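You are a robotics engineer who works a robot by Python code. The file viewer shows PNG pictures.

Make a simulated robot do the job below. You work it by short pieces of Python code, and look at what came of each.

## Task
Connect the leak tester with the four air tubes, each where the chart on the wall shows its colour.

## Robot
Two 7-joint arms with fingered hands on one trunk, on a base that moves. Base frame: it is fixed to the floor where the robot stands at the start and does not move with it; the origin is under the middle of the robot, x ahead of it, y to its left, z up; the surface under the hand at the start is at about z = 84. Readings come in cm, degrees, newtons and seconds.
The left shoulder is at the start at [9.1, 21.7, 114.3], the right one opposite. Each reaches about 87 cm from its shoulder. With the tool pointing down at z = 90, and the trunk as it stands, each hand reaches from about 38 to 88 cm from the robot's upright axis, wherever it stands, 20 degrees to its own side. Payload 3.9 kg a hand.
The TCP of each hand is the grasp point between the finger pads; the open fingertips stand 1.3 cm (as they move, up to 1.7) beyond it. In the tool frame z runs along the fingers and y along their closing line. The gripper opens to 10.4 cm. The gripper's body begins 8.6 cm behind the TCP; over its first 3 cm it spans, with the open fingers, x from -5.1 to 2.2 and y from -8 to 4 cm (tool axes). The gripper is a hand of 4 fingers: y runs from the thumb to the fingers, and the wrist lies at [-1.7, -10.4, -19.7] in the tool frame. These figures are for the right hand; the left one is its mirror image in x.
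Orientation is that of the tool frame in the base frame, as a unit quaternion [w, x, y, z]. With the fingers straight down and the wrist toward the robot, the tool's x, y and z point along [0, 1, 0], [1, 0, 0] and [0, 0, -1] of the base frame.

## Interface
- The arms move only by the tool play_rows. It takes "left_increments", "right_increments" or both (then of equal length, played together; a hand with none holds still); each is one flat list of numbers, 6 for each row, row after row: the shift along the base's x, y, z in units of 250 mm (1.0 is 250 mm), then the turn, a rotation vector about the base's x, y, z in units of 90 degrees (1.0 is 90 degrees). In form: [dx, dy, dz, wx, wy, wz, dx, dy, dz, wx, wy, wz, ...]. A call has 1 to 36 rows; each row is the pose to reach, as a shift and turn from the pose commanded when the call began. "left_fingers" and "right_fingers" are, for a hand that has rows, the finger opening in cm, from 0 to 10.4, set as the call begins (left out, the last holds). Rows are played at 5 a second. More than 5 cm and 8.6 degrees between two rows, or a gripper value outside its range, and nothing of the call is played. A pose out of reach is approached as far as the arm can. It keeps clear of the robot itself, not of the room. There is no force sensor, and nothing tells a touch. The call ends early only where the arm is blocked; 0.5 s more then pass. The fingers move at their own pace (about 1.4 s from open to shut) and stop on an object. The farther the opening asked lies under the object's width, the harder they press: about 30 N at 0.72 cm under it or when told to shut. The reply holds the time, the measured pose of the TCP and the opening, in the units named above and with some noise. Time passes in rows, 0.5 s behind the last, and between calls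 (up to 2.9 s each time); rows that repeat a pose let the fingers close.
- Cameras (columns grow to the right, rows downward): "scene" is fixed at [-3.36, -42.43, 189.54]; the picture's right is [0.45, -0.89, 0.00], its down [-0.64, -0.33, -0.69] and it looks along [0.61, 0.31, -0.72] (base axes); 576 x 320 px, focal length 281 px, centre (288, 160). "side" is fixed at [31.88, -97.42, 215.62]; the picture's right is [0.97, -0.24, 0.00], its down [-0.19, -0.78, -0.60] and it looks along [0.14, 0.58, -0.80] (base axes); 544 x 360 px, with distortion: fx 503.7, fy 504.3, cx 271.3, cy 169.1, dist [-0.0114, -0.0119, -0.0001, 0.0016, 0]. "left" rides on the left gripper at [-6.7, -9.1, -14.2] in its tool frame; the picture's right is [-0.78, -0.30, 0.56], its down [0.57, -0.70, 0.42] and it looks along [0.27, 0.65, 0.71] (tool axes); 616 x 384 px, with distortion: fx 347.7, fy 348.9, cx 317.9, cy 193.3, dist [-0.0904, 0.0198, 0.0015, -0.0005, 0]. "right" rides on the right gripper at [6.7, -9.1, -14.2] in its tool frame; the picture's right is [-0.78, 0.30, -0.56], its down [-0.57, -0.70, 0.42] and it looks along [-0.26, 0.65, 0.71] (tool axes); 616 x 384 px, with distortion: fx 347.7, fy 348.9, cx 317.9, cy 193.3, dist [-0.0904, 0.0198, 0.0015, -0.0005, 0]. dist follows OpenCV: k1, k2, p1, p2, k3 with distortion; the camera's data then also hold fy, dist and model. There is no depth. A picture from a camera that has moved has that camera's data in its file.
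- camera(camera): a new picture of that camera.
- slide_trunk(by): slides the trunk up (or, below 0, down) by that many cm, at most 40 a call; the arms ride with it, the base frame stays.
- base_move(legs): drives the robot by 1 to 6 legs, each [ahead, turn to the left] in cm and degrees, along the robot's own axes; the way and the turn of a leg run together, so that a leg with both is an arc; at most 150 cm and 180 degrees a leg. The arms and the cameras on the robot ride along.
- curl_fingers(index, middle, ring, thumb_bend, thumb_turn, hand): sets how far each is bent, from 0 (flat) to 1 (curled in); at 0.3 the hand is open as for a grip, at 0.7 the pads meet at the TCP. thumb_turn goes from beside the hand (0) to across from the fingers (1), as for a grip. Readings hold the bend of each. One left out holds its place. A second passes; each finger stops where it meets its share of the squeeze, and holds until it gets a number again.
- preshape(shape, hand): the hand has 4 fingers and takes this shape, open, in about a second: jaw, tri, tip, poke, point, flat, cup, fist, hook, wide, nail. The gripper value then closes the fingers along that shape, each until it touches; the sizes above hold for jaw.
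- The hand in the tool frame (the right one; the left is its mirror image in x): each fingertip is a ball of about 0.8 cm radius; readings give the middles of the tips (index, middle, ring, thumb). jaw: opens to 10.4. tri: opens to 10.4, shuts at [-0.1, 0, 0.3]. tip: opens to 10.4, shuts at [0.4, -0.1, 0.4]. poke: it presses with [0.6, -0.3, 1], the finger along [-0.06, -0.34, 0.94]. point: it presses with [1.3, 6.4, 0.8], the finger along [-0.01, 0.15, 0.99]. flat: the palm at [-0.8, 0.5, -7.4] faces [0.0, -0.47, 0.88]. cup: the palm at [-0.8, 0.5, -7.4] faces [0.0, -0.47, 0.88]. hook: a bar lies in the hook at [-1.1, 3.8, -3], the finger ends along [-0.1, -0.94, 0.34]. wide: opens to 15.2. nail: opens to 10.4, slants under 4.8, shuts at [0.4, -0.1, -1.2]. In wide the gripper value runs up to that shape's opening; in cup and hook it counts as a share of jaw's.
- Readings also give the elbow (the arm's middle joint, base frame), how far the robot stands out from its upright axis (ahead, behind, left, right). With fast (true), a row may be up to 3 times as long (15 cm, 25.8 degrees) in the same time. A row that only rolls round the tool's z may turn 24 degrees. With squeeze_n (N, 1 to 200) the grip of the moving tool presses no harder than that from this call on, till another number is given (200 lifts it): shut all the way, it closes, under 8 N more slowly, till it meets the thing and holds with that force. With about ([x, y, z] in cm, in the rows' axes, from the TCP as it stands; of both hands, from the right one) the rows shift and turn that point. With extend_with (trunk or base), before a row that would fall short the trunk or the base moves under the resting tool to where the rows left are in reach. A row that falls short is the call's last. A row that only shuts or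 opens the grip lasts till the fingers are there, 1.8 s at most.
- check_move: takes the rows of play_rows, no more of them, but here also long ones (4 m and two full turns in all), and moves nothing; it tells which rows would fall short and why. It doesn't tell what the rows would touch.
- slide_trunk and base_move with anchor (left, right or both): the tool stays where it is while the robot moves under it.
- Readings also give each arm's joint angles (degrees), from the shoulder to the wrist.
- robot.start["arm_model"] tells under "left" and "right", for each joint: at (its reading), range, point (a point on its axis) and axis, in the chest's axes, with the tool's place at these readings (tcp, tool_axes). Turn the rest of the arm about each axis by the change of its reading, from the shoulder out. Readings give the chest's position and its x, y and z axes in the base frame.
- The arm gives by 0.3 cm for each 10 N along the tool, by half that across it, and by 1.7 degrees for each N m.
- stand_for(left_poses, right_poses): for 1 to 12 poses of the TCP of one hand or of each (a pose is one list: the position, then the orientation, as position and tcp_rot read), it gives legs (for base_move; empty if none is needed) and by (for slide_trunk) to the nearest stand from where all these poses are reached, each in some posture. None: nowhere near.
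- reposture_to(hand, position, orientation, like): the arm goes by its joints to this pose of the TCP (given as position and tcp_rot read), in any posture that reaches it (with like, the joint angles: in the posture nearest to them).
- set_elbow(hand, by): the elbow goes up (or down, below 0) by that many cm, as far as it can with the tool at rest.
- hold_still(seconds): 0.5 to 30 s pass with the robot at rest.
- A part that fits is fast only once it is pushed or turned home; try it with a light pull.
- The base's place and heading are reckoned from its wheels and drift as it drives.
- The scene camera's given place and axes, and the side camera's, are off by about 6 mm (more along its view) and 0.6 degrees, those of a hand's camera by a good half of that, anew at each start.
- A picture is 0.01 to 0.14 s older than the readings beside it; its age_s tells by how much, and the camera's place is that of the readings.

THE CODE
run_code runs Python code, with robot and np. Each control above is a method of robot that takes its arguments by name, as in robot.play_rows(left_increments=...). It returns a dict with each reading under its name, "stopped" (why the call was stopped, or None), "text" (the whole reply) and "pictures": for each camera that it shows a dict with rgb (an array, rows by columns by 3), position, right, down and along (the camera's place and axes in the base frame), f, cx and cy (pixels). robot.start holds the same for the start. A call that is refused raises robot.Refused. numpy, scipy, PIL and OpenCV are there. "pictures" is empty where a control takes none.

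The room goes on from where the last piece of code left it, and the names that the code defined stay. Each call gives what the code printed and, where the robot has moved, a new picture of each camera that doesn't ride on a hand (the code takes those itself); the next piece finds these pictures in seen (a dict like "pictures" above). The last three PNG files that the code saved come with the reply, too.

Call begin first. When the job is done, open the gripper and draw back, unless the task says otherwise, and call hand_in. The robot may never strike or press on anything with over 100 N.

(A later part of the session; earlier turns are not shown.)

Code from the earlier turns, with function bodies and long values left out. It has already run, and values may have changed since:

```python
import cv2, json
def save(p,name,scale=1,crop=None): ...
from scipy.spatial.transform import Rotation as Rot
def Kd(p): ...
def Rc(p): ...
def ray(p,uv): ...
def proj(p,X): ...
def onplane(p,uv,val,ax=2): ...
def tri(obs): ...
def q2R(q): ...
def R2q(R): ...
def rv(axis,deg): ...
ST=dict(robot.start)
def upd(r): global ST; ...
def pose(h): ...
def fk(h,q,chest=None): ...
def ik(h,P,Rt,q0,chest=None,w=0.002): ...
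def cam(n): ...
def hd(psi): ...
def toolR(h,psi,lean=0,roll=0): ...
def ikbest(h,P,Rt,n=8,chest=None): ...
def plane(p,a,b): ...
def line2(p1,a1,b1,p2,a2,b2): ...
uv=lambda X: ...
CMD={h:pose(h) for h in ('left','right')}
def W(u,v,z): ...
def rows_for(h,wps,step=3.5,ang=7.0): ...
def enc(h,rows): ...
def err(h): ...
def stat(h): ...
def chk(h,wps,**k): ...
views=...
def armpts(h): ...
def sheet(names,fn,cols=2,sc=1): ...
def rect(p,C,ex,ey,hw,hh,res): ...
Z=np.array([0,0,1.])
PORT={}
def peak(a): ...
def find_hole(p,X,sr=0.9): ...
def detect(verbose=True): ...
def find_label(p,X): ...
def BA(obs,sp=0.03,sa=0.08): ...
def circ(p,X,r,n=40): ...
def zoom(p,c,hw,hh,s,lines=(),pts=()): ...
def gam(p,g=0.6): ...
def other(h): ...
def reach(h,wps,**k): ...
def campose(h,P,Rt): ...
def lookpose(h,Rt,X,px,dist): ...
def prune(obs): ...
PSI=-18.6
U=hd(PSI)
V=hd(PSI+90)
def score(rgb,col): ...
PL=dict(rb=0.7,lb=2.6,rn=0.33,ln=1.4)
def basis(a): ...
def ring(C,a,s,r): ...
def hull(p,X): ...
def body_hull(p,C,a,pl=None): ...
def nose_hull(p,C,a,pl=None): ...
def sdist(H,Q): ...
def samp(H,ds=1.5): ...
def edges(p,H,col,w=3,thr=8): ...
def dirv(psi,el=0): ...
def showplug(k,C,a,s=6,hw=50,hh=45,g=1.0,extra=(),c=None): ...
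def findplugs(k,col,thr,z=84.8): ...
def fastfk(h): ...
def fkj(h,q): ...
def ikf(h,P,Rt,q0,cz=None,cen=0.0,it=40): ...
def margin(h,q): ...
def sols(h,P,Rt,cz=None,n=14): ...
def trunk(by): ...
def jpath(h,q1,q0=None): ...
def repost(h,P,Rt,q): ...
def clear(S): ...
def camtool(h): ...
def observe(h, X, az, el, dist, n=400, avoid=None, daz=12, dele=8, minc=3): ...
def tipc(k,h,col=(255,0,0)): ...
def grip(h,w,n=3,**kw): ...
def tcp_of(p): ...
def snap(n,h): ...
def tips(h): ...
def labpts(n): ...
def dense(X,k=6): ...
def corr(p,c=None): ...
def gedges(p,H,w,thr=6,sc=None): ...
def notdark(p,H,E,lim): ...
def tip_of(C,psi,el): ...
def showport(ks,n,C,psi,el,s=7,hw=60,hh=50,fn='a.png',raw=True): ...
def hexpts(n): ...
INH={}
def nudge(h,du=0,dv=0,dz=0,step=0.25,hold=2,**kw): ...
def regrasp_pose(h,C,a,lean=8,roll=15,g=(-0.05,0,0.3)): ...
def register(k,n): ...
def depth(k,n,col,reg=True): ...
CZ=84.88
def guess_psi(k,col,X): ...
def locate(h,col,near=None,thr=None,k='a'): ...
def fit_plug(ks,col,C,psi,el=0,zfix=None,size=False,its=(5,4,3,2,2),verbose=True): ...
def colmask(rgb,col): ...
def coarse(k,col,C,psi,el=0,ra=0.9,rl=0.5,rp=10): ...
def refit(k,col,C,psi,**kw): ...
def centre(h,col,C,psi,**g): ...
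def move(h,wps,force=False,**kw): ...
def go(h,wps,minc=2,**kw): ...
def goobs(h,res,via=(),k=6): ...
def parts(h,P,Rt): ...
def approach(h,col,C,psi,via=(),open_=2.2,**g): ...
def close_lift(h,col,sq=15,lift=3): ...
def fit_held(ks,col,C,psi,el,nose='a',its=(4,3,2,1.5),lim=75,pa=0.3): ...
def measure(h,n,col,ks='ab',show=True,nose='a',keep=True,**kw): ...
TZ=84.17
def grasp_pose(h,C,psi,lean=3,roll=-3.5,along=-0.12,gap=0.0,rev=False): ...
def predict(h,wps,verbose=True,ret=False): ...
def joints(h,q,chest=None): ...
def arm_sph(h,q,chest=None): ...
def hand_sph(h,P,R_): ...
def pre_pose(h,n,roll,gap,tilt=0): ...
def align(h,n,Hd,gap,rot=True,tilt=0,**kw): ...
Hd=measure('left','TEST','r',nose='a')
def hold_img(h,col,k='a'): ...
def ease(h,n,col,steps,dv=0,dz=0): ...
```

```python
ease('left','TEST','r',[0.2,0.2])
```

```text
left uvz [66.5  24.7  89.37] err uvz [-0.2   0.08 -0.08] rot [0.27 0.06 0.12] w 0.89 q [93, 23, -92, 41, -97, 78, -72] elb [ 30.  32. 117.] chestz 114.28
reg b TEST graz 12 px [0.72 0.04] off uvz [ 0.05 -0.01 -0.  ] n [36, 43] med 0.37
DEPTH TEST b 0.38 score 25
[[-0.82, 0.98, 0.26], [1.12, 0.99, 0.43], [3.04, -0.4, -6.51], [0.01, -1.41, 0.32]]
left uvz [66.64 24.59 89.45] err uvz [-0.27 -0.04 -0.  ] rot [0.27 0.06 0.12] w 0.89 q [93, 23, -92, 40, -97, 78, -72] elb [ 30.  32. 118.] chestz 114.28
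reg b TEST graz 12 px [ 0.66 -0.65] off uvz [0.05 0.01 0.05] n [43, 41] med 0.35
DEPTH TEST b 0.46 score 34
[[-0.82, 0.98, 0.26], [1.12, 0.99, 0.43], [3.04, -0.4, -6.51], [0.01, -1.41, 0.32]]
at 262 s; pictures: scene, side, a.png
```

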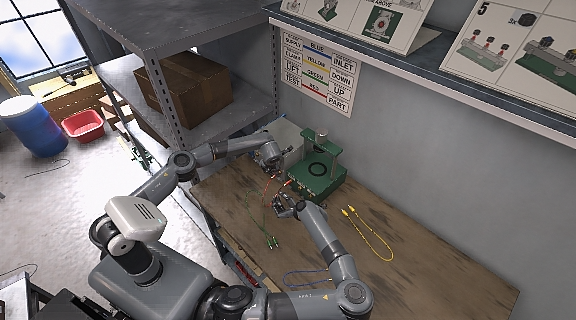

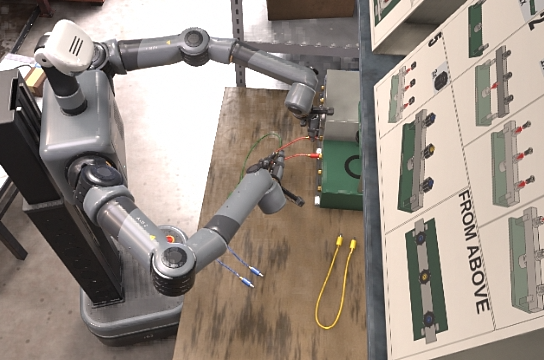

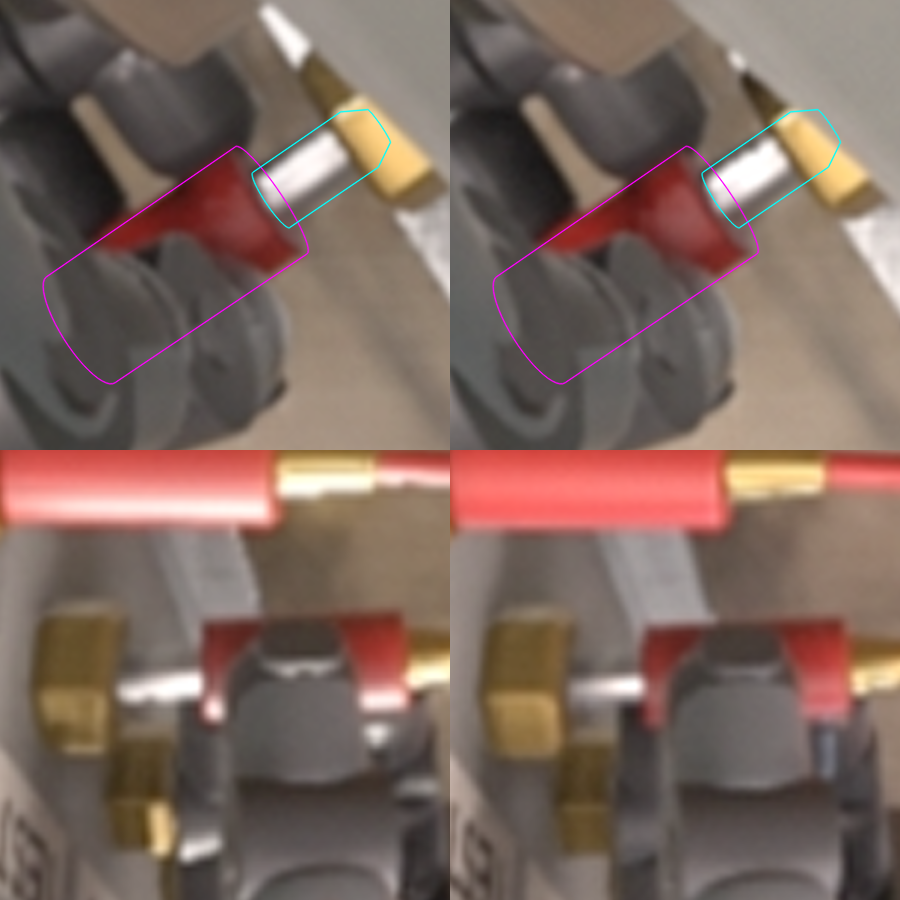

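```python
d=ease('left','TEST','r',[0.2])
def regrasp(h,n,col,d,lean=15,roll=15,sag=3.5,gz=0.2):
    nudge(h,-0.1,quiet=True);grip(h,2.3,3)
    a=dirv(PSI,sag);C=PORT[n]+U*d-a*(PL['lb']/2+PL['ln'])
    off=measure.P-views_tcp0 if False else 0
    P,Rt=regrasp_pose(h,C,a,lean=lean,roll=roll,g=(0.0,0,gz));parts(h,P+U*(1.5-d),Rt)
    go(h,[(P,Rt)],step=0.4,ang=2.5,hold=2,minc=0)
    INH[h]=(Rt.T@(C-P),Rt.T@a)
    return measure(h,n,col,nose=False,its=(4,3,2,1.5))
Hd=regrasp('left','TEST','r',d)
```

```text
left uvz [66.81 24.65 89.48] err uvz [-0.3   0.02  0.03] rot [0.27 0.06 0.12] w 0.89 q [93, 22, -92, 39, -97, 78, -73] elb [ 30.  31. 118.] chestz 114.28
reg b TEST graz 12 px [ 0.5  -0.65] off uvz [0.03 0.01 0.05] n [43, 42] med 0.39
DEPTH TEST b 0.66 score 34
[[-0.82, 0.98, 0.26], [1.12, 0.99, 0.43], [3.04, -0.4, -6.51], [0.01, -1.41, 0.32]]
left uvz [66.84 24.74 89.59] err uvz [-0.17  0.12  0.14] rot [ 0.17 -0.16  0.26] w 2.35 q [93, 22, -92, 39, -97, 78, -72] elb [ 30.  31. 117.] chestz 114.23
[[-0.9, 1.91, 0.43], [1.12, 1.9, 0.37], [2.95, -0.63, -5.44], [-0.1, -2.11, 0.35]] [0.6, 0.61, 0.95, 0.61, 1.0]
q [  93.   24.  -93.   46. -100.   74.  -56.] e 0.01 arm (4.2, 'tester', [61.0, 20.0, 104.0]) upper hand (1.4, 'gauge', [65.0, 29.0, 95.0])
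left clear (1.1, 'gauge', [66.0, 29.0, 96.0]) other arm 7.3 ikerr 0.0 q [  93.   26.  -94.   50. -100.   74.  -54.]
left uvz [66.31 24.29 89.  ] err uvz [-0.23  0.06 -0.1 ] rot [-0.04  0.15  0.01] w 2.41 q [93, 28, -94, 52, -101, 74, -53] elb [ 29.  34. 118.] chestz 114.23
reg a TEST graz 5 px [-0.6   0.15] off uvz [ 0.03 -0.01 -0.  ] n [50] med 0.25
reg b TEST graz 11 px [ 0.41 -0.75] off uvz [0.03 0.01 0.06] n [37, 39] med 0.41
held uvz [66.58 24.22 89.01] yaw -0.9 el 1.3 n [(55, 0), (10, 0)] med 0.14
TIP-PORT [ 0.64  0.   -0.01] in tool [-0.07  0.06  0.19] [-0.96 -0.    0.29] tcp(cam)-cmd [-0.12 -0.02  0.08]
at 267 s; pictures: scene, side, a.png
```

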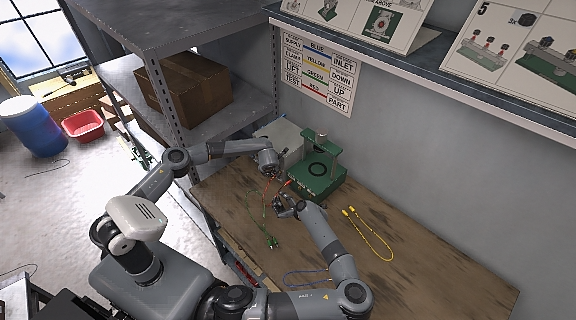

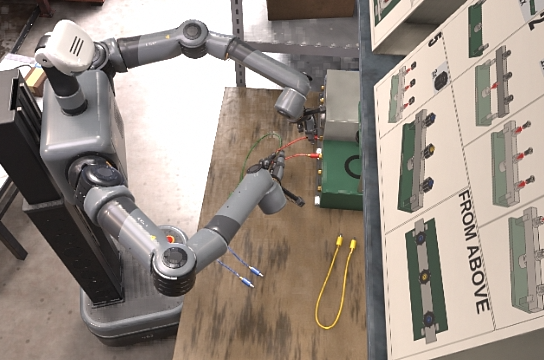

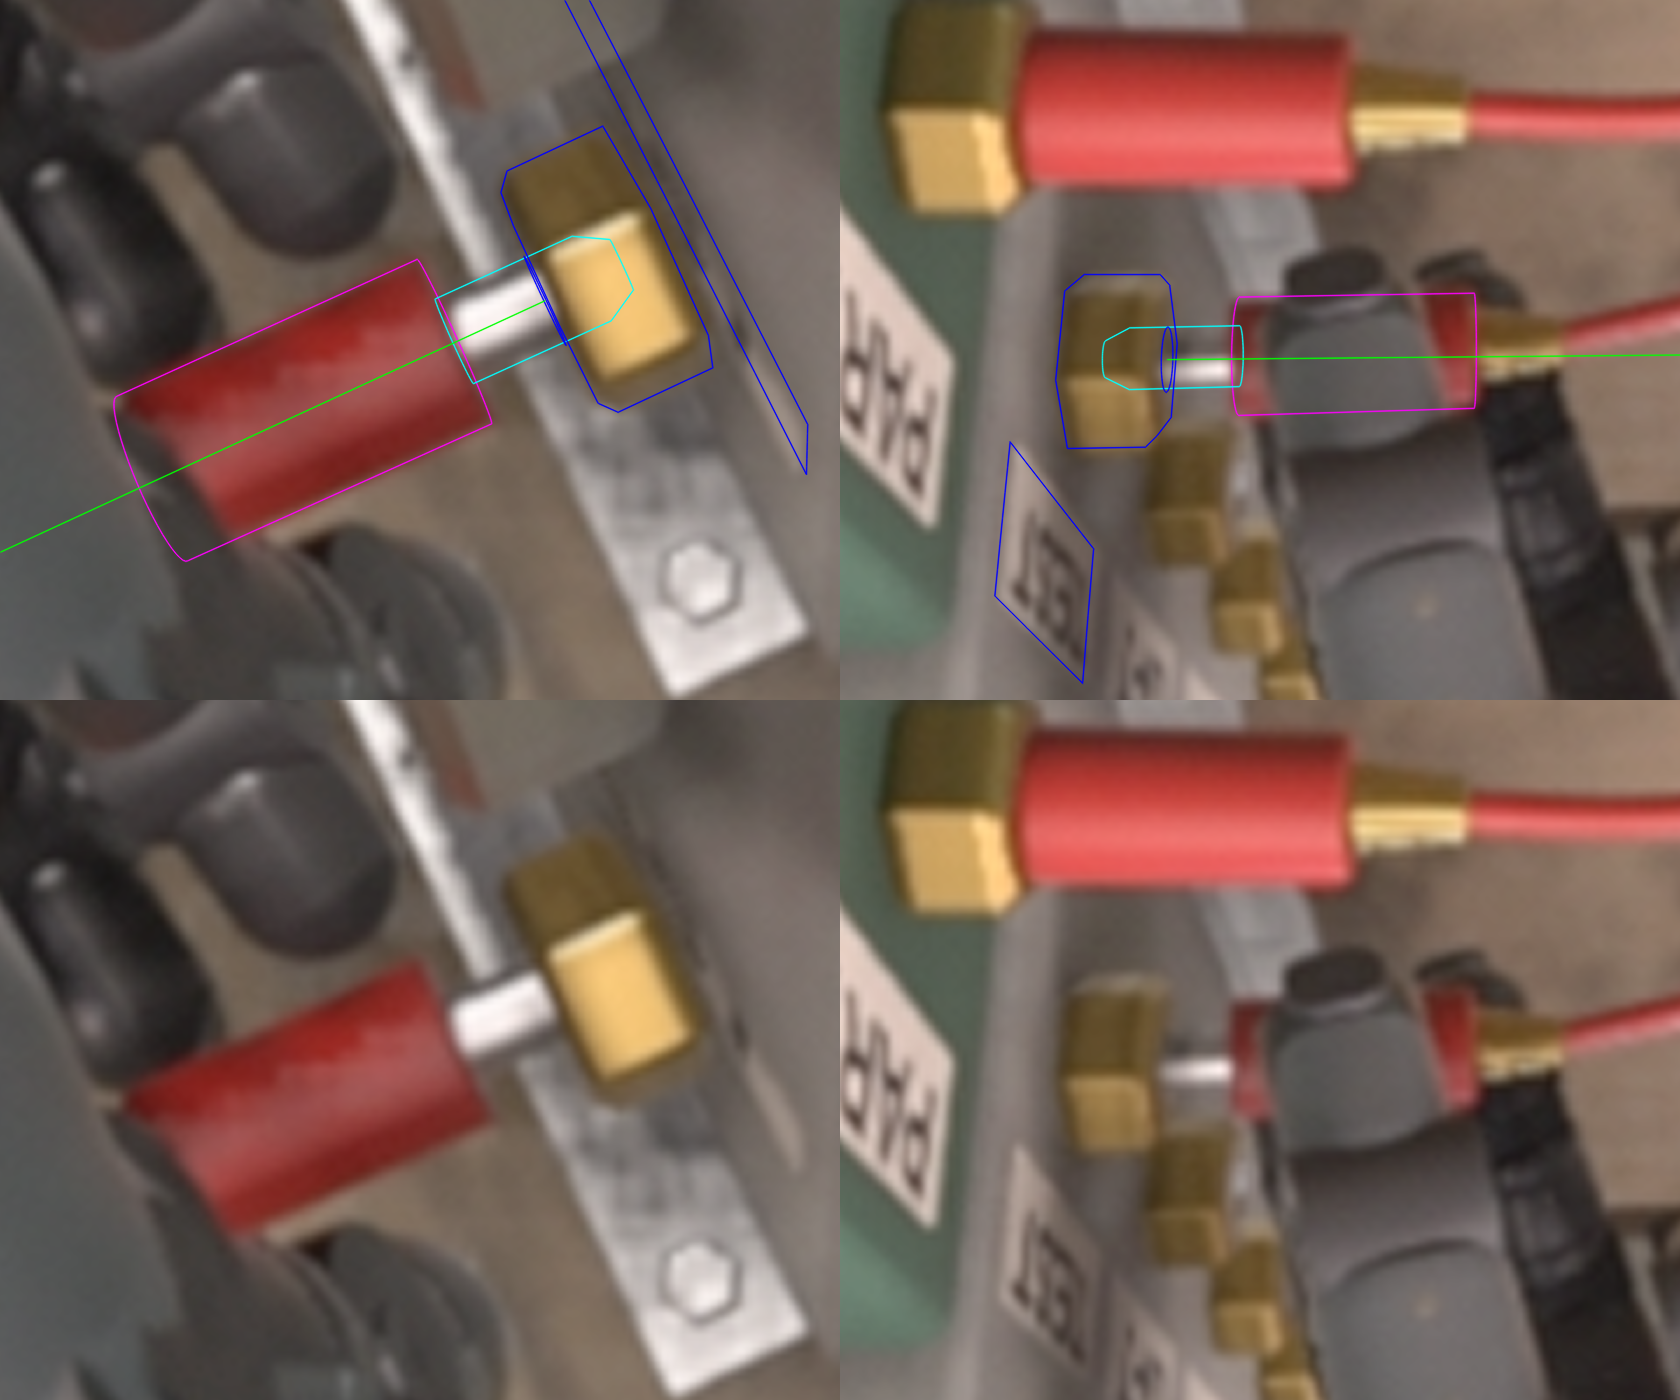

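```python
def lag(h):
    p=snap('a',h);return ((pose(h)[0]+p['tcp'][0])/2-CMD[h][0])@U
def home(h,n,col,maxlag=0.62):
    grip(h,0,6,squeeze_n=30);l0=lag(h);out=[];tot=0;d=0
    def look():
        snap('b',other(h));d=depth('b',n,col);p=corr(views['b'])
        out.append(np.vstack([cv2.resize(hold_img(h,col),(300,300)),cv2.resize(zoom(gam(p,0.8),proj(p,PORT[n]-U*1.0),38,38,6),(300,300))]));return d
    for i in range(8):
        s=0.35 if d<0.9 else 0.2
        nudge(h,s,quiet=True);tot+=s;l=l0-lag(h);d=look();print('push %.2f lag %.2f depth %.2f'%(tot,l,d),ST[h+'_gripper_width'])
        if l>maxlag or (d>1.36 and l>0.38): break
    nudge(h,-(l+0.22),quiet=True);lp=lag(h)-l0;d=look();print('PULL lag %.2f depth %.2f'%(lp,d))
    nudge(h,max(lp,0),quiet=True)
    save(np.hstack(out[-5:]),'a.png');return d
d=home('left','TEST','r')
```

```text
left uvz [66.34 24.27 88.98] err uvz [-0.19  0.04 -0.12] rot [-0.04  0.15  0.01] w 0.73 q [93, 28, -94, 52, -101, 74, -53] elb [ 29.  34. 118.] chestz 114.23
[[-0.74, 1.18, 0.39], [1.13, 1.19, 0.3], [3.01, -0.61, -6.16], [0.07, -1.2, 0.18]] [0.67, 0.67, 1.0, 0.67, 1.0]
reg b TEST graz 12 px [ 0.53 -0.66] off uvz [0.04 0.01 0.05] n [45, 39] med 0.35
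DEPTH TEST b 0.70 score 27
push 0.35 lag 0.14 depth 0.70 0.8
reg b TEST graz 11 px [-1.9  -2.08] off uvz [-0.14  0.07  0.15] n [36, 46] med 0.31
DEPTH TEST b 0.80 score 27
push 0.70 lag 0.37 depth 0.80 0.79
reg b TEST graz 11 px [-1.88 -2.07] off uvz [-0.14  0.07  0.15] n [41, 45] med 0.36
DEPTH TEST b 1.26 score 29
push 1.05 lag 0.31 depth 1.26 0.79
reg b TEST graz 11 px [-2.03 -2.06] off uvz [-0.15  0.07  0.15] n [38, 43] med 0.37
DEPTH TEST b 1.34 score 24
push 1.25 lag 0.39 depth 1.34 0.79
reg b TEST graz 12 px [2.13 1.22] off uvz [ 0.15 -0.06 -0.09] n [29, 48] med 0.44
DEPTH TEST b 1.56 score 22
push 1.45 lag 0.56 depth 1.56 0.79
reg b TEST graz 11 px [ 3.09 -2.07] off uvz [0.22 0.02 0.17] n [35, 42] med 0.20
DEPTH TEST b 1.56 score 25
PULL lag 0.02 depth 1.56
at 275 s; pictures: scene, side, a.png
```

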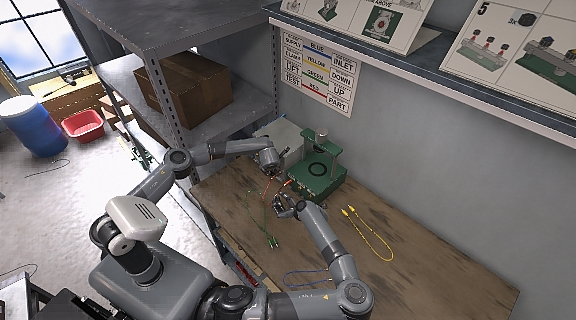

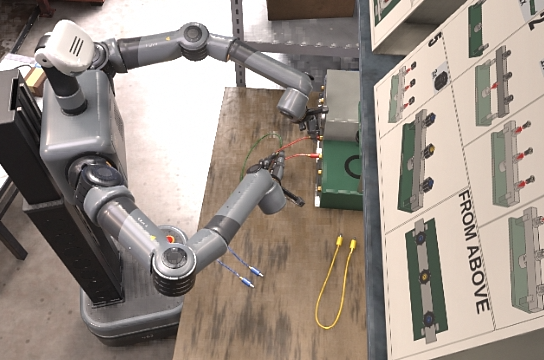

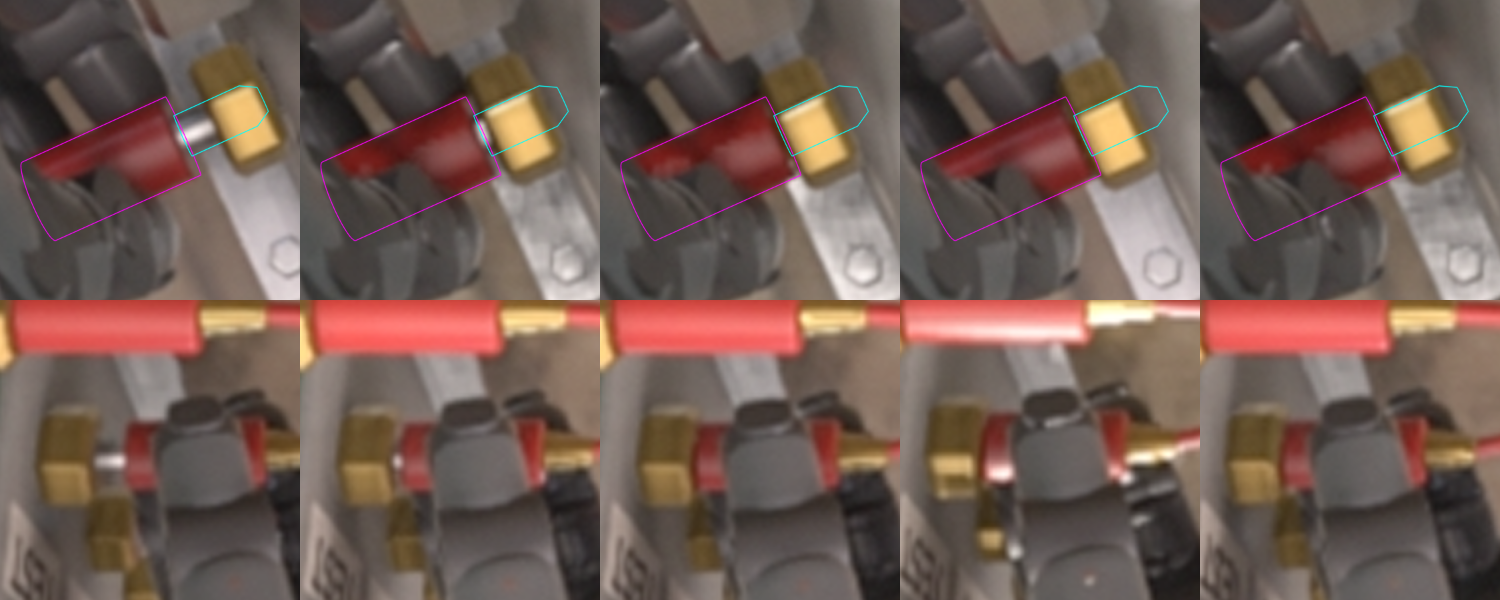

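```python
l0=lag('left');nudge('left',-0.3);print('pull lag',lag('left')-l0);snap('b','right');depth('b','TEST','r');nudge('left',0.3,quiet=True)
def release(h,n,col):
    grip(h,2.4,3);nudge(h,-1.5,0,4,step=1)
    snap('a',h);snap('b',other(h));d=depth('b',n,col);depth('a',n,col)
    showport('ab',n,PORT[n]+U*(d-2.675),PSI,0,s=5,hw=60,hh=40);sheet(['a','b'],'sheet.png')
release('left','TEST','r')
```

```text
left uvz [67.02 24.16 89.18] err uvz [ 0.1  -0.07  0.08] rot [ 0.02  0.01 -0.2 ] w 0.78 q [93, 27, -94, 50, -101, 74, -54] elb [ 29.  33. 118.] chestz 114.29
pull lag 0.3005703196424233
reg b TEST graz 11 px [-2.33 -1.06] off uvz [-0.17  0.05  0.07] n [36, 44] med 0.31
DEPTH TEST b 1.36 score 22
left uvz [67.13 24.13 89.2 ] err uvz [-0.09 -0.1   0.1 ] rot [-0.06  0.26 -0.01] w 2.52 q [93, 26, -93, 49, -100, 74, -55] elb [ 30.  33. 118.] chestz 114.27
[[-0.84, 2.0, 0.46], [1.07, 2.06, 0.4], [3.02, -0.76, -5.35], [-0.03, -2.11, 0.25]] [0.61, 0.61, 0.95, 0.6, 1.0]
left uvz [65.52 24.3  93.14] err uvz [-0.2   0.07  0.04] rot [ 0.    0.02 -0.09] w 2.52 q [96, 32, -92, 57, -99, 77, -53] elb [ 28.  35. 120.] chestz 114.27
reg b TEST graz 11 px [-1.18 -0.54] off uvz [-0.09  0.03  0.04] n [40, 42] med 0.35
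DEPTH TEST b 1.36 score 40
reg a TEST graz 7 px [-0.17 -0.61] off uvz [-0.01 -0.04 -0.01] n [53] med 0.51
DEPTH TEST a 1.38 score 34
at 280 s; pictures: scene, side, a.png, sheet.png
```

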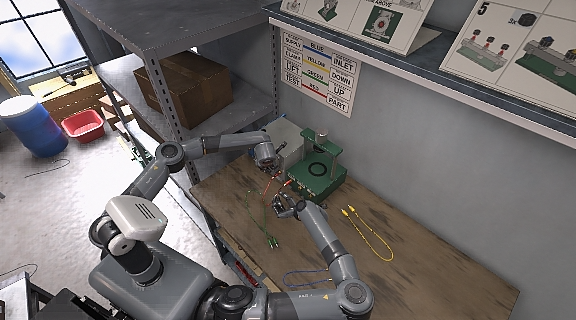

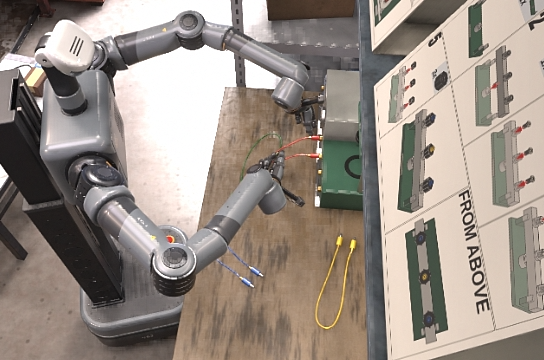

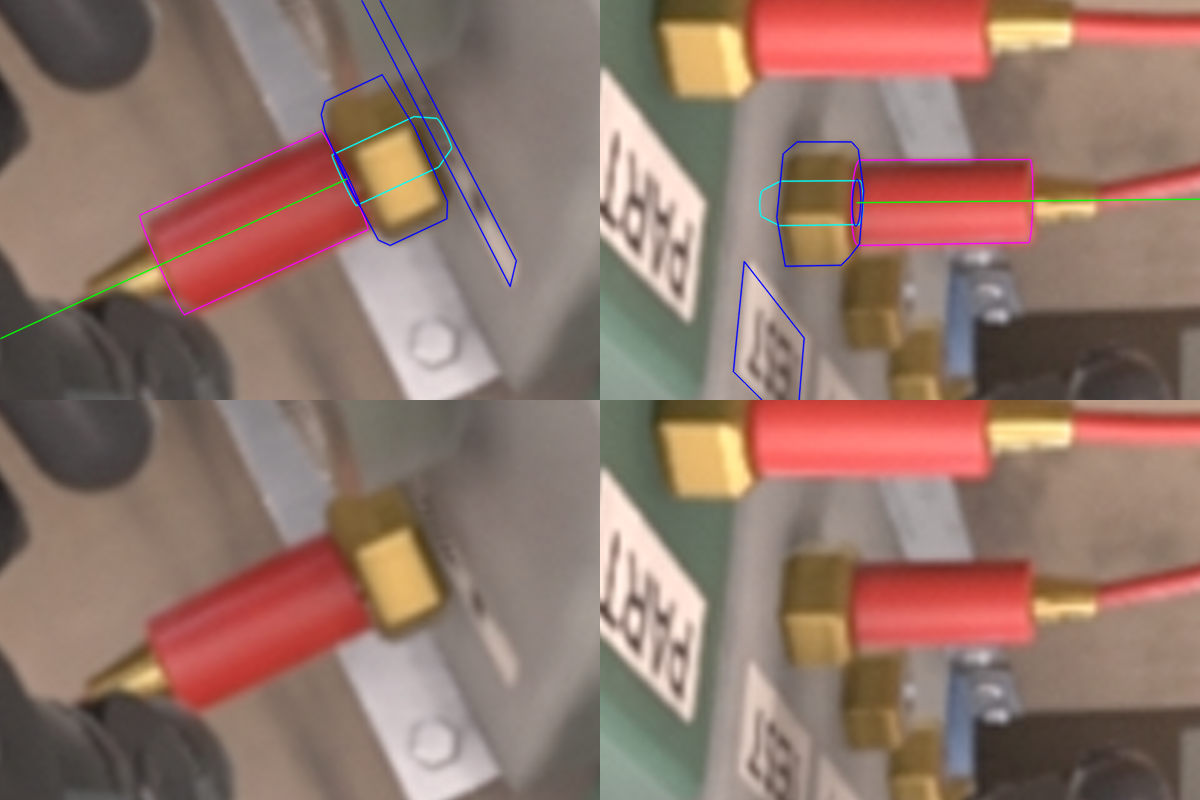

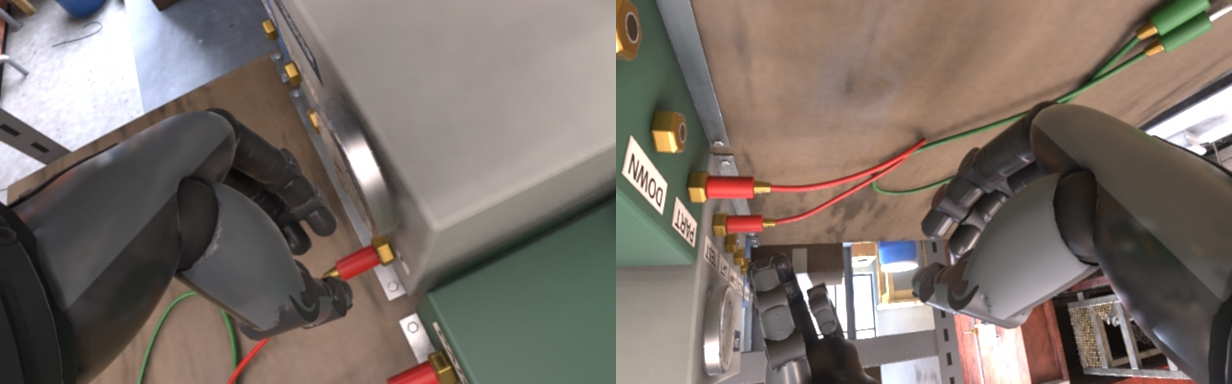

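```python
Robs=CMD['right'][1].copy();Pobs=CMD['right'][0].copy()
go('left',[(W(58,28,99),CMD['left'][1])])
go('right',[(Pobs+W(0,-8,8),Robs),(W(56,-14,108),Robs)])
Pr,Rr=W(56,-16,108),rv(Z,-40)@Robs
q0=np.array(ST['right_joint angles'],float);qg=q0+[0,0,0,0,-180,0,-180];qg[5]=-q0[5]
qr,e=ikf('right',Pr,Rr,qg,cen=1,it=80);print(qr,e);c,mo=jpath('right',qr)
```

```text
left clear (3.5, 'gauge', [64.0, 25.0, 95.0]) other arm 11.0 ikerr 0.0 q [101.  50. -92.  81. -98.  82. -49.]
left uvz [57.92 27.98 98.88] err uvz [-0.08 -0.02 -0.12] rot [ 0.11 -0.05  0.06] w 2.52 q [101, 52, -92, 83, -98, 82, -48] elb [ 22.  42. 125.] chestz 114.32
right clear (7.7, 'table', [54.0, 7.0, 93.0]) other arm 15.1 ikerr 0.01 q [-29.  96.  34. 105. 159. -72. 141.]
right uvz [ 56.2  -13.96 107.9 ] err uvz [ 0.2   0.04 -0.1 ] rot [-0.01 -0.11  0.26] w 1.59 q [-19, 94, 27, 106, 156, -74, 145] elb [ 22. -47. 117.] chestz 113.81
[-21.36  54.38  37.46 121.79 -77.4   63.92   1.02] 0.004503967918126973
right joint path clear (15.2, 'table', [25.0, -43.0, 103.0]) other 30.4
[[56.0, -14.0, 108.0], [69.0, -23.0, 109.0], [71.0, -28.0, 119.0], [65.0, -25.0, 127.0], [58.0, -18.0, 122.0], [56.0, -17.0, 108.0]]
at 283 s; pictures: scene, side
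```

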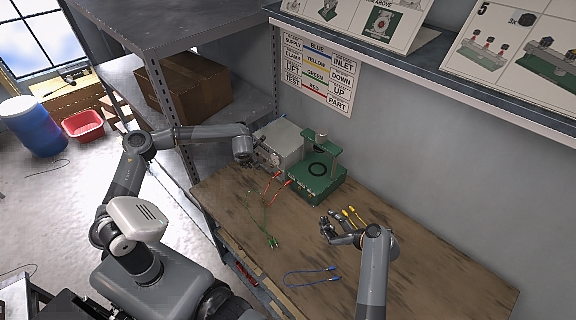

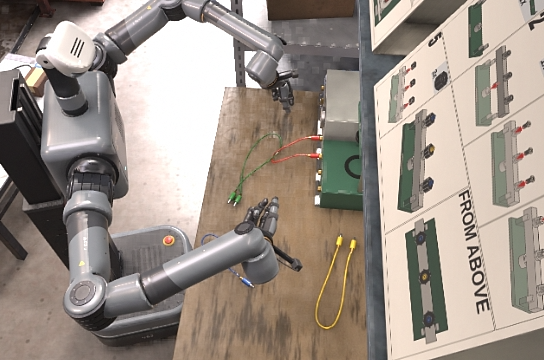

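```python
Pr,Rr=W(60,-16,104),toolR('right',10,15,20)
qr,e=ikf('right',Pr,Rr,[85,85,-85,105,-95,80,-50],it=80);print(qr,e);c,mo=jpath('right',qr)
if c>6 and mo>6: repost('right',Pr,Rr,qr)
```

```text
[ 90.76 102.11 -81.08 107.24 -91.34  84.95 -68.08] 9.966373394435311e-05
right joint path clear (11.5, 'wall', [78.0, -20.0, 123.0]) other 17.6
[[56.0, -14.0, 108.0], [71.0, -18.0, 110.0], [75.0, -15.0, 123.0], [68.0, -4.0, 128.0], [60.0, -1.0, 116.0], [60.0, -17.0, 104.0]]
right uvz [ 60.03 -16.1  103.84] err uvz [ 0.03 -0.1  -0.16] rot [-0.32  0.23  0.09] w 1.59 q [88, 100, -77, 106, -92, 86, -68] elb [ 30. -42. 125.] chestz 113.96
at 289 s; pictures: scene, side
```

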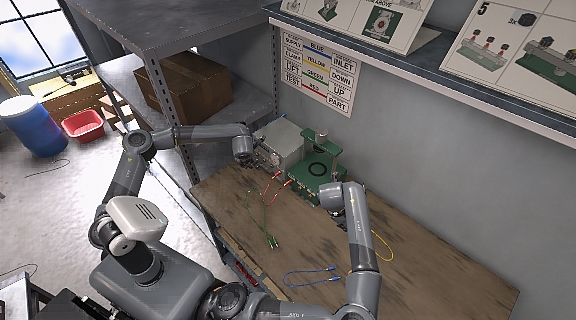

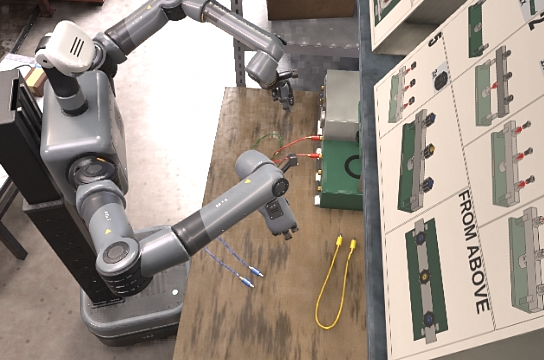

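```python
G=onplane(seen['side'],(235,198),84.9);print(uv(G))
go('right',[(W(60,-22,104),CMD['right'][1])])
go('left',[(W(52,22,102),toolR('left',-70,0,10)),(W(50,20,101),toolR('left',-110,-5,15))],hold=2)
snap('g1','left');save(views['g1'],'a.png',2)
```

```text
[42.79  2.29 84.9 ]
right clear (18.7, 'table', [60.0, -19.0, 104.0]) other arm 32.0 ikerr 0.0 q [ 85. 110. -79. 107. -90.  82. -77.]
right uvz [ 60.01 -21.94 103.97] err uvz [ 0.01  0.06 -0.03] rot [-0.03  0.11  0.08] w 1.59 q [84, 108, -78, 106, -90, 82, -77] elb [ 26. -44. 125.] chestz 113.96
left clear (6.8, 'rack', [33.0, 38.0, 125.0]) other arm 28.0 ikerr 0.0 q [ 102.   55.  -86.   93.  -88.   71. -142.]
left uvz [ 49.98  20.2  101.03] err uvz [-0.02  0.2   0.03] rot [ 0.04  0.02 -0.17] w 2.52 q [101, 57, -86, 94, -88, 72, -142] elb [ 20.  44. 126.] chestz 113.98
at 294 s; pictures: scene, side, a.png
```

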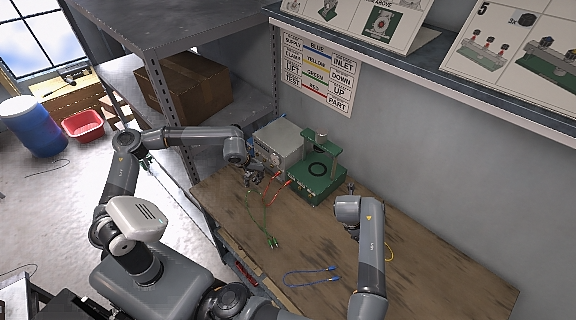

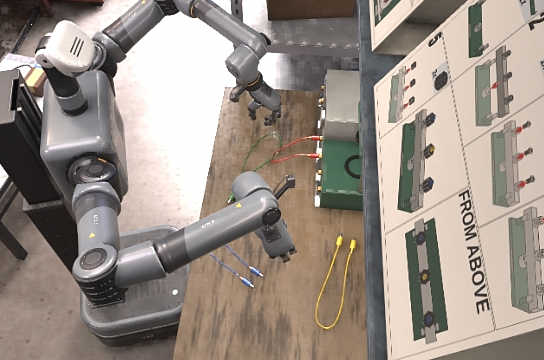

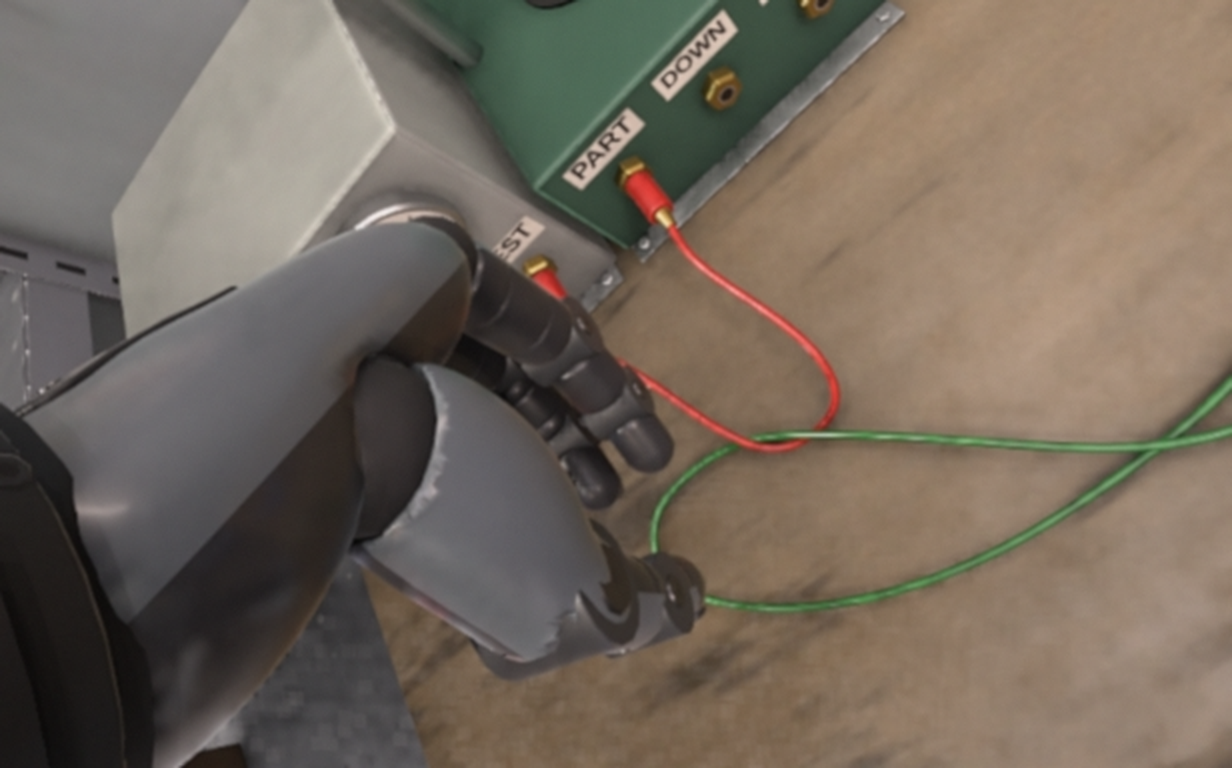

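```python
go('left',[(W(47,9,96),toolR('left',-110,0,12))],hold=2)
snap('g2','left');fs=findplugs('g2','g',15,CZ)
save(rect(corr(views['g2']),W(45,8,84.6),-V,-U,14,10,0.025),'a.png')
```

```text
left clear (8.2, 'rack', [32.0, 37.0, 126.0]) other arm 22.9 ikerr 0.0 q [ 102.   44.  -87.  100.  -95.   66. -120.]
left uvz [46.96  9.03 96.  ] err uvz [-0.04  0.03  0.  ] rot [-0.04 -0.06  0.04] w 2.55 q [101, 46, -87, 101, -96, 66, -119] elb [ 24.  40. 125.] chestz 114.19
g2 g [212.65  49.72] 10222 [86.51 14.   84.88]
g2 g [192.    14.92] 780 [98.08 14.62 84.88]
g2 g [493.25 242.58] 714 [44.61  0.97 84.88]
g2 g [498.85 271.75] 766 [42.75  1.89 84.88]
g2 g [430.   283.74] 80 [44.6   6.47 84.88]
g2 g [415. 289.] 57 [44.87  7.66 84.88]
at 295 s; pictures: scene, side, a.png
```

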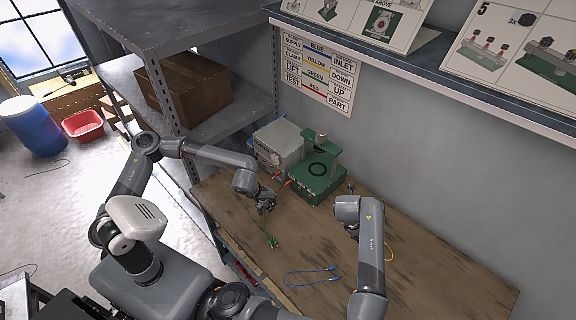

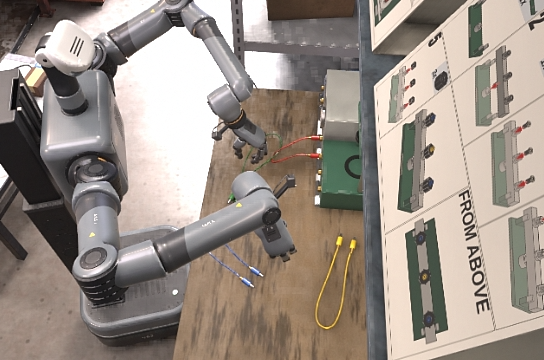

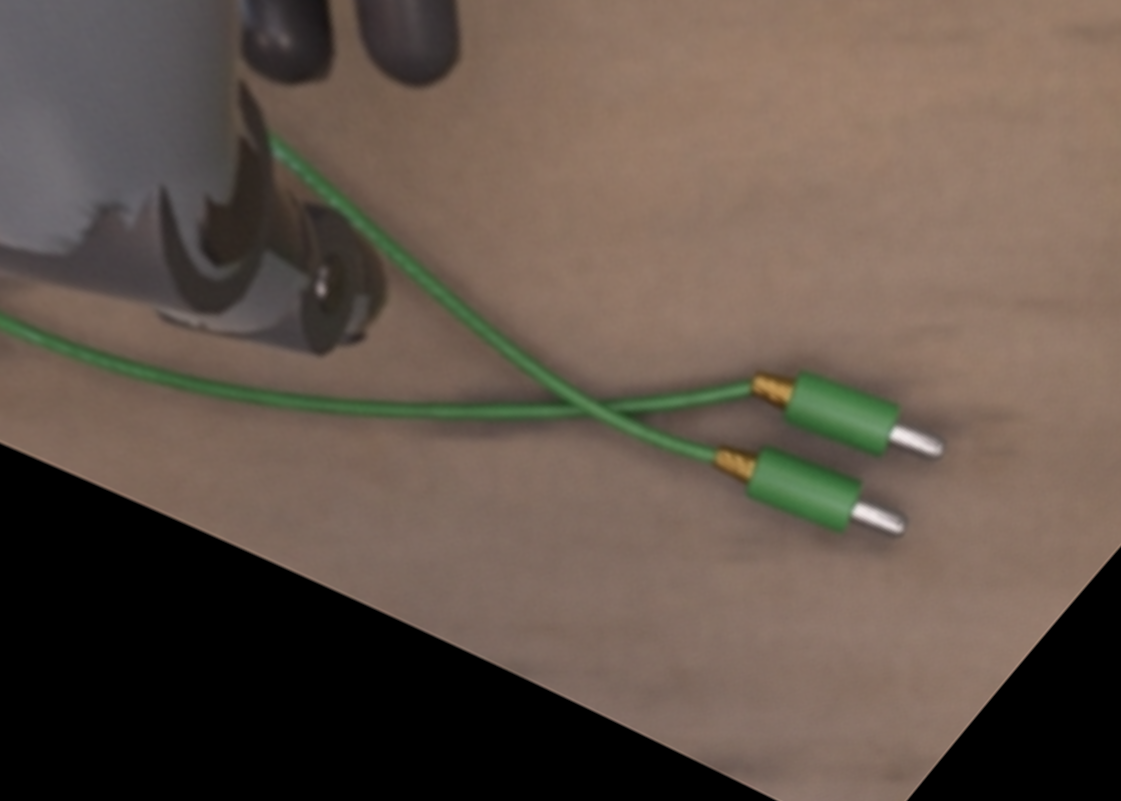

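```python
A_=fit_plug(['g2'],'g',W(42.75,1.89,CZ),-127,zfix=CZ,its=(3,2,2));B_=fit_plug(['g2'],'g',W(44.61,0.97,CZ),-127,zfix=CZ,its=(3,2,2))
psi=(A_[1]+B_[1])/2;a=hd(psi);b=np.cross(Z,a);print('gap',(B_[0]-A_[0])@b,(B_[0]-A_[0])@a)
Rt=toolR('left',psi,0,0);mid=(A_[0]+B_[0])/2
go('left',[(mid-b*3.4+Z*4,Rt)],fingers=5,hold=4);T=np.array(ST['left_fingertips']);print(T)
f=(T[0]+T[1])/2
P=mid-b*0.2-Rt@f;P[2]=TZ+1.7+f[2];print(uv(P));parts('left',P,Rt)
move('left',[(P+Z*1,Rt)],step=0.7,hold=2)
snap('a','left');save(showplug('a',A_[0],hd(A_[1]),6,70,60,0.7,tipc('a','left',(0,255,0))+[(circ(corr(views['a']),x-Z*1,0.6),(255,255,0)) for x in tips('left')[:2]]),'a.png')
```

```text
g uvz [42.76  1.92 84.88] psi -129.8 el 0.0 n [60] med 0.11
g uvz [44.62  0.98 84.88] psi -128.7 el 0.0 n [59] med 0.23
gap 2.0770352355490487 0.21564588508968496
left clear (3.6, 'table', [41.0, 3.0, 89.0]) other arm 24.2 ikerr 0.0 q [  99.   40.  -91.  117. -121.   54. -107.]
left uvz [40.4   2.58 88.8 ] err uvz [-0.11 -0.07 -0.08] rot [-0.08  0.08 -0.16] w 4.76 q [98, 41, -91, 118, -121, 55, -107] elb [ 26.  39. 123.] chestz 114.06
[[-1.02  3.3   0.36]
 [ 1.12  3.22  0.37]
 [ 3.02 -0.76 -5.35]
 [-0.06 -3.38  0.28]]
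[40.43  2.62 86.23]
q [  96.   38.  -93.  116. -125.   54. -105.] e 0.00 arm (8.5, 'rack', [27.0, 38.0, 121.0]) upper hand (6.8, 'table', [44.0, 4.0, 93.0])
left uvz [40.34  2.62 87.33] err uvz [-0.09  0.    0.09] rot [-0.08  0.08 -0.16] w 4.76 q [96, 40, -92, 118, -124, 55, -105] elb [ 26.  38. 122.] chestz 114.06
at 298 s; pictures: scene, side, a.png
```

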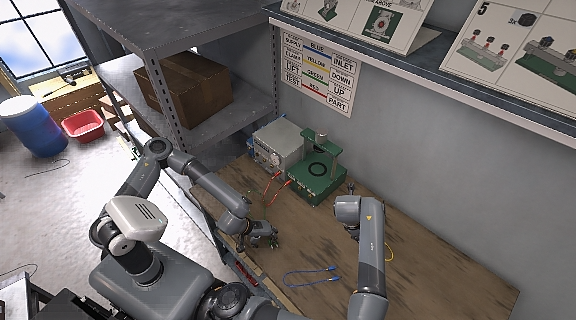

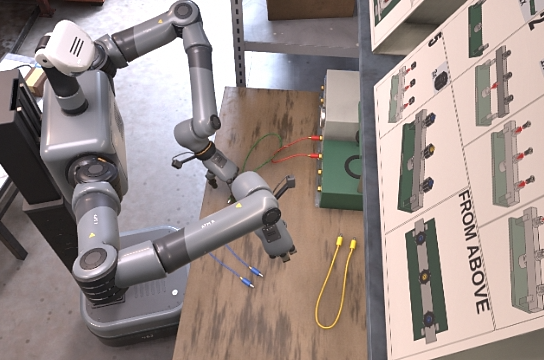

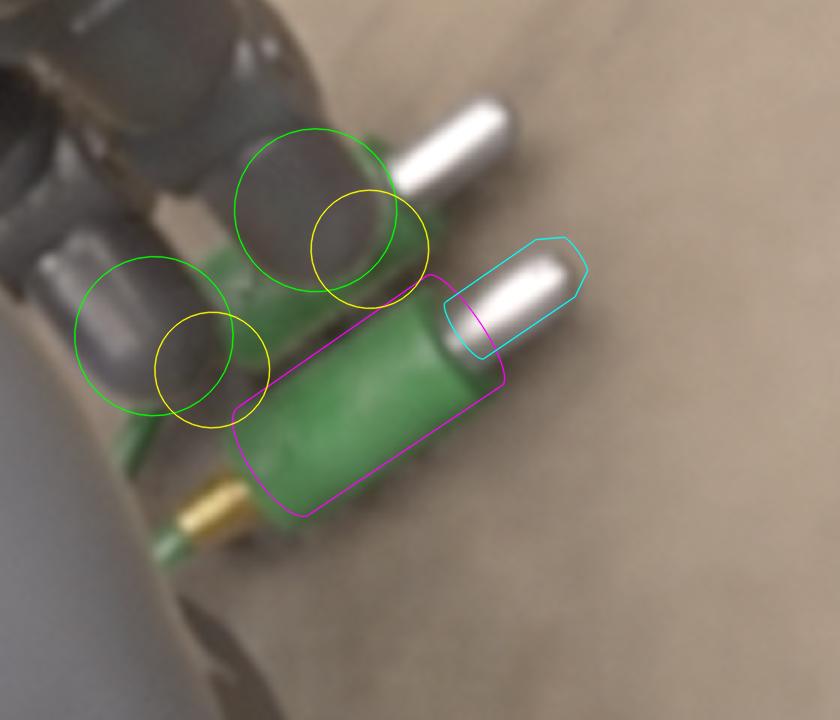

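```python
import inspect, time
print(uv(P), CMD['left'][0], uv(CMD['left'][0]))
```

```text
[40.43  2.62 86.23] [ 39.16 -10.41  87.23] [40.43  2.62 87.23]
at 298 s; pictures: none, as the robot has not moved
```

```python
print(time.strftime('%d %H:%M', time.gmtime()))
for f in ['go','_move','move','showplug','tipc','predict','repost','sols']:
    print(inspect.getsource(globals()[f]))
snap('a','left')
v1=showplug('a',A_,hd(-129.8),6,70,70,0.7,tipc('a','left',(0,255,0)))
save(v1,'g.png');save(views['a']['rgb'],'a.png')
print(uv(A_),uv(B_),[uv(t) for t in tips('left')], a,b,psi)
```

```text
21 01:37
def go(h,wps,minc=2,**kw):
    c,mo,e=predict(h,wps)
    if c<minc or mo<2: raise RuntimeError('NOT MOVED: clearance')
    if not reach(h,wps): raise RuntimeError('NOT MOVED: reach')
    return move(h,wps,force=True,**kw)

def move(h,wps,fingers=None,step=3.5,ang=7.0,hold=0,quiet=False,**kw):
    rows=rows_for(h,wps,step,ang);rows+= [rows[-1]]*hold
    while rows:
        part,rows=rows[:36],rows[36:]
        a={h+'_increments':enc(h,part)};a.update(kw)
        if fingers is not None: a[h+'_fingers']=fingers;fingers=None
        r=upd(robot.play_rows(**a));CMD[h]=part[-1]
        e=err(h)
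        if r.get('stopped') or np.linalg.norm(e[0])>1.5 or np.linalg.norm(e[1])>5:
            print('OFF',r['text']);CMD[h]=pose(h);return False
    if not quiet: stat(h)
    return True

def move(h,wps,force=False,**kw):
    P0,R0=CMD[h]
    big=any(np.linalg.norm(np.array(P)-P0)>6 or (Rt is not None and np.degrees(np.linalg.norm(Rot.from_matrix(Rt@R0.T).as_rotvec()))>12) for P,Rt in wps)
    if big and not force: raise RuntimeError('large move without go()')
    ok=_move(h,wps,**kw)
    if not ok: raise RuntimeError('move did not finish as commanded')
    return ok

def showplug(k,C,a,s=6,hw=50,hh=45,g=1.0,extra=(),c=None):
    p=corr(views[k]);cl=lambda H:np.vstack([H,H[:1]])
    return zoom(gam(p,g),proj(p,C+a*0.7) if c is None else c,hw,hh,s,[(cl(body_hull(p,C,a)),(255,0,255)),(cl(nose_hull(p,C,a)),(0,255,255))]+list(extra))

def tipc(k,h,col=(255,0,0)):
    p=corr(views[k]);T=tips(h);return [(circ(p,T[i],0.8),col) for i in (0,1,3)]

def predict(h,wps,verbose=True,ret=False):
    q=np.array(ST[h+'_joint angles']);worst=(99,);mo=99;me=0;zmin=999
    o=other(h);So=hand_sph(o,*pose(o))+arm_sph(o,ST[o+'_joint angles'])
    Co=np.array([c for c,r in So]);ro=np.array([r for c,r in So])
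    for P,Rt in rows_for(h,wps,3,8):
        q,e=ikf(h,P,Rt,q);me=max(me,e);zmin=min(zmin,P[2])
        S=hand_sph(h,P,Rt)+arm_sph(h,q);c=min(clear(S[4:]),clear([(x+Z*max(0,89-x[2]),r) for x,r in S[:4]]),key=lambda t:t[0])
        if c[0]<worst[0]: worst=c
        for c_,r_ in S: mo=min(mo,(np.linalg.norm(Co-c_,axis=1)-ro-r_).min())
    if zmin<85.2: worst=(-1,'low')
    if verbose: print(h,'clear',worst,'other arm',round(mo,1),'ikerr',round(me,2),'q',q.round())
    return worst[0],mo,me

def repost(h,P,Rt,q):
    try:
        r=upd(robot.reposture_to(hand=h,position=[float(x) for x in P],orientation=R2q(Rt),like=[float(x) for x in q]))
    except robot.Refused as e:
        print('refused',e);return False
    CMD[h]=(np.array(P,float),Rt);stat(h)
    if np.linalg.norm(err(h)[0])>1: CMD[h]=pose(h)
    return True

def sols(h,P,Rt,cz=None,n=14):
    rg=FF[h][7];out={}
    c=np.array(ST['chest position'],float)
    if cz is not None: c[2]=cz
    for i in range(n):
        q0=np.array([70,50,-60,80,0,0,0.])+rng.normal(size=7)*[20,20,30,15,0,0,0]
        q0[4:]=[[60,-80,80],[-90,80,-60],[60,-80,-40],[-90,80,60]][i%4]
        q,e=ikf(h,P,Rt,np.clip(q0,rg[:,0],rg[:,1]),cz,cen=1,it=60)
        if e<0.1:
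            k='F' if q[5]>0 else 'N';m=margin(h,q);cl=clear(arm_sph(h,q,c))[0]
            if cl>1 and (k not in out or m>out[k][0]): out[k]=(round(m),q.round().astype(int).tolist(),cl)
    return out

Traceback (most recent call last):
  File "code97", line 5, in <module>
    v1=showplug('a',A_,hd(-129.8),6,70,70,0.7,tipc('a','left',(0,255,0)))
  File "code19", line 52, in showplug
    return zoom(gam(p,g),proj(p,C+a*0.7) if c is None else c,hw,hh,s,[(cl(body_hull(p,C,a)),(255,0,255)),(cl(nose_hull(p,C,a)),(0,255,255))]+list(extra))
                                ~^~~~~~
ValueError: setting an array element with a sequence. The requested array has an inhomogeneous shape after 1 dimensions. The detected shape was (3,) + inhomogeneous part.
at 298 s; pictures: none, as the robot has not moved
```

```python
print(A_,B_,a,b,psi)
CA=np.array(A_[0]);CB=np.array(B_[0])
v1=showplug('a',CA,hd(A_[1]),6,70,70,0.7,tipc('a','left',(0,255,0)))
save(v1,'g.png');save(views['a']['rgb'],'a.png')
print(uv(CA),uv(CB),[uv(t) for t in tips('left')])
```

```text
(array([ 41.13, -11.82,  84.88]), np.float64(-129.83551109796764), np.float64(1.2720523756748148e-06)) (array([ 42.61, -13.3 ,  84.88]), np.float64(-128.7033947920735), np.float64(1.2895403544970012e-06)) [-0.63 -0.77  0.  ] [ 0.77 -0.63  0.  ] -129.2694529450206
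[42.76  1.92 84.88] [44.62  0.98 84.88] [array([43.08,  0.67, 86.93]), array([43.77,  2.7 , 86.93]), array([40.73,  5.88, 92.66]), array([37.18,  3.94, 87.03])]
at 298 s; pictures: g.png, a.png
```

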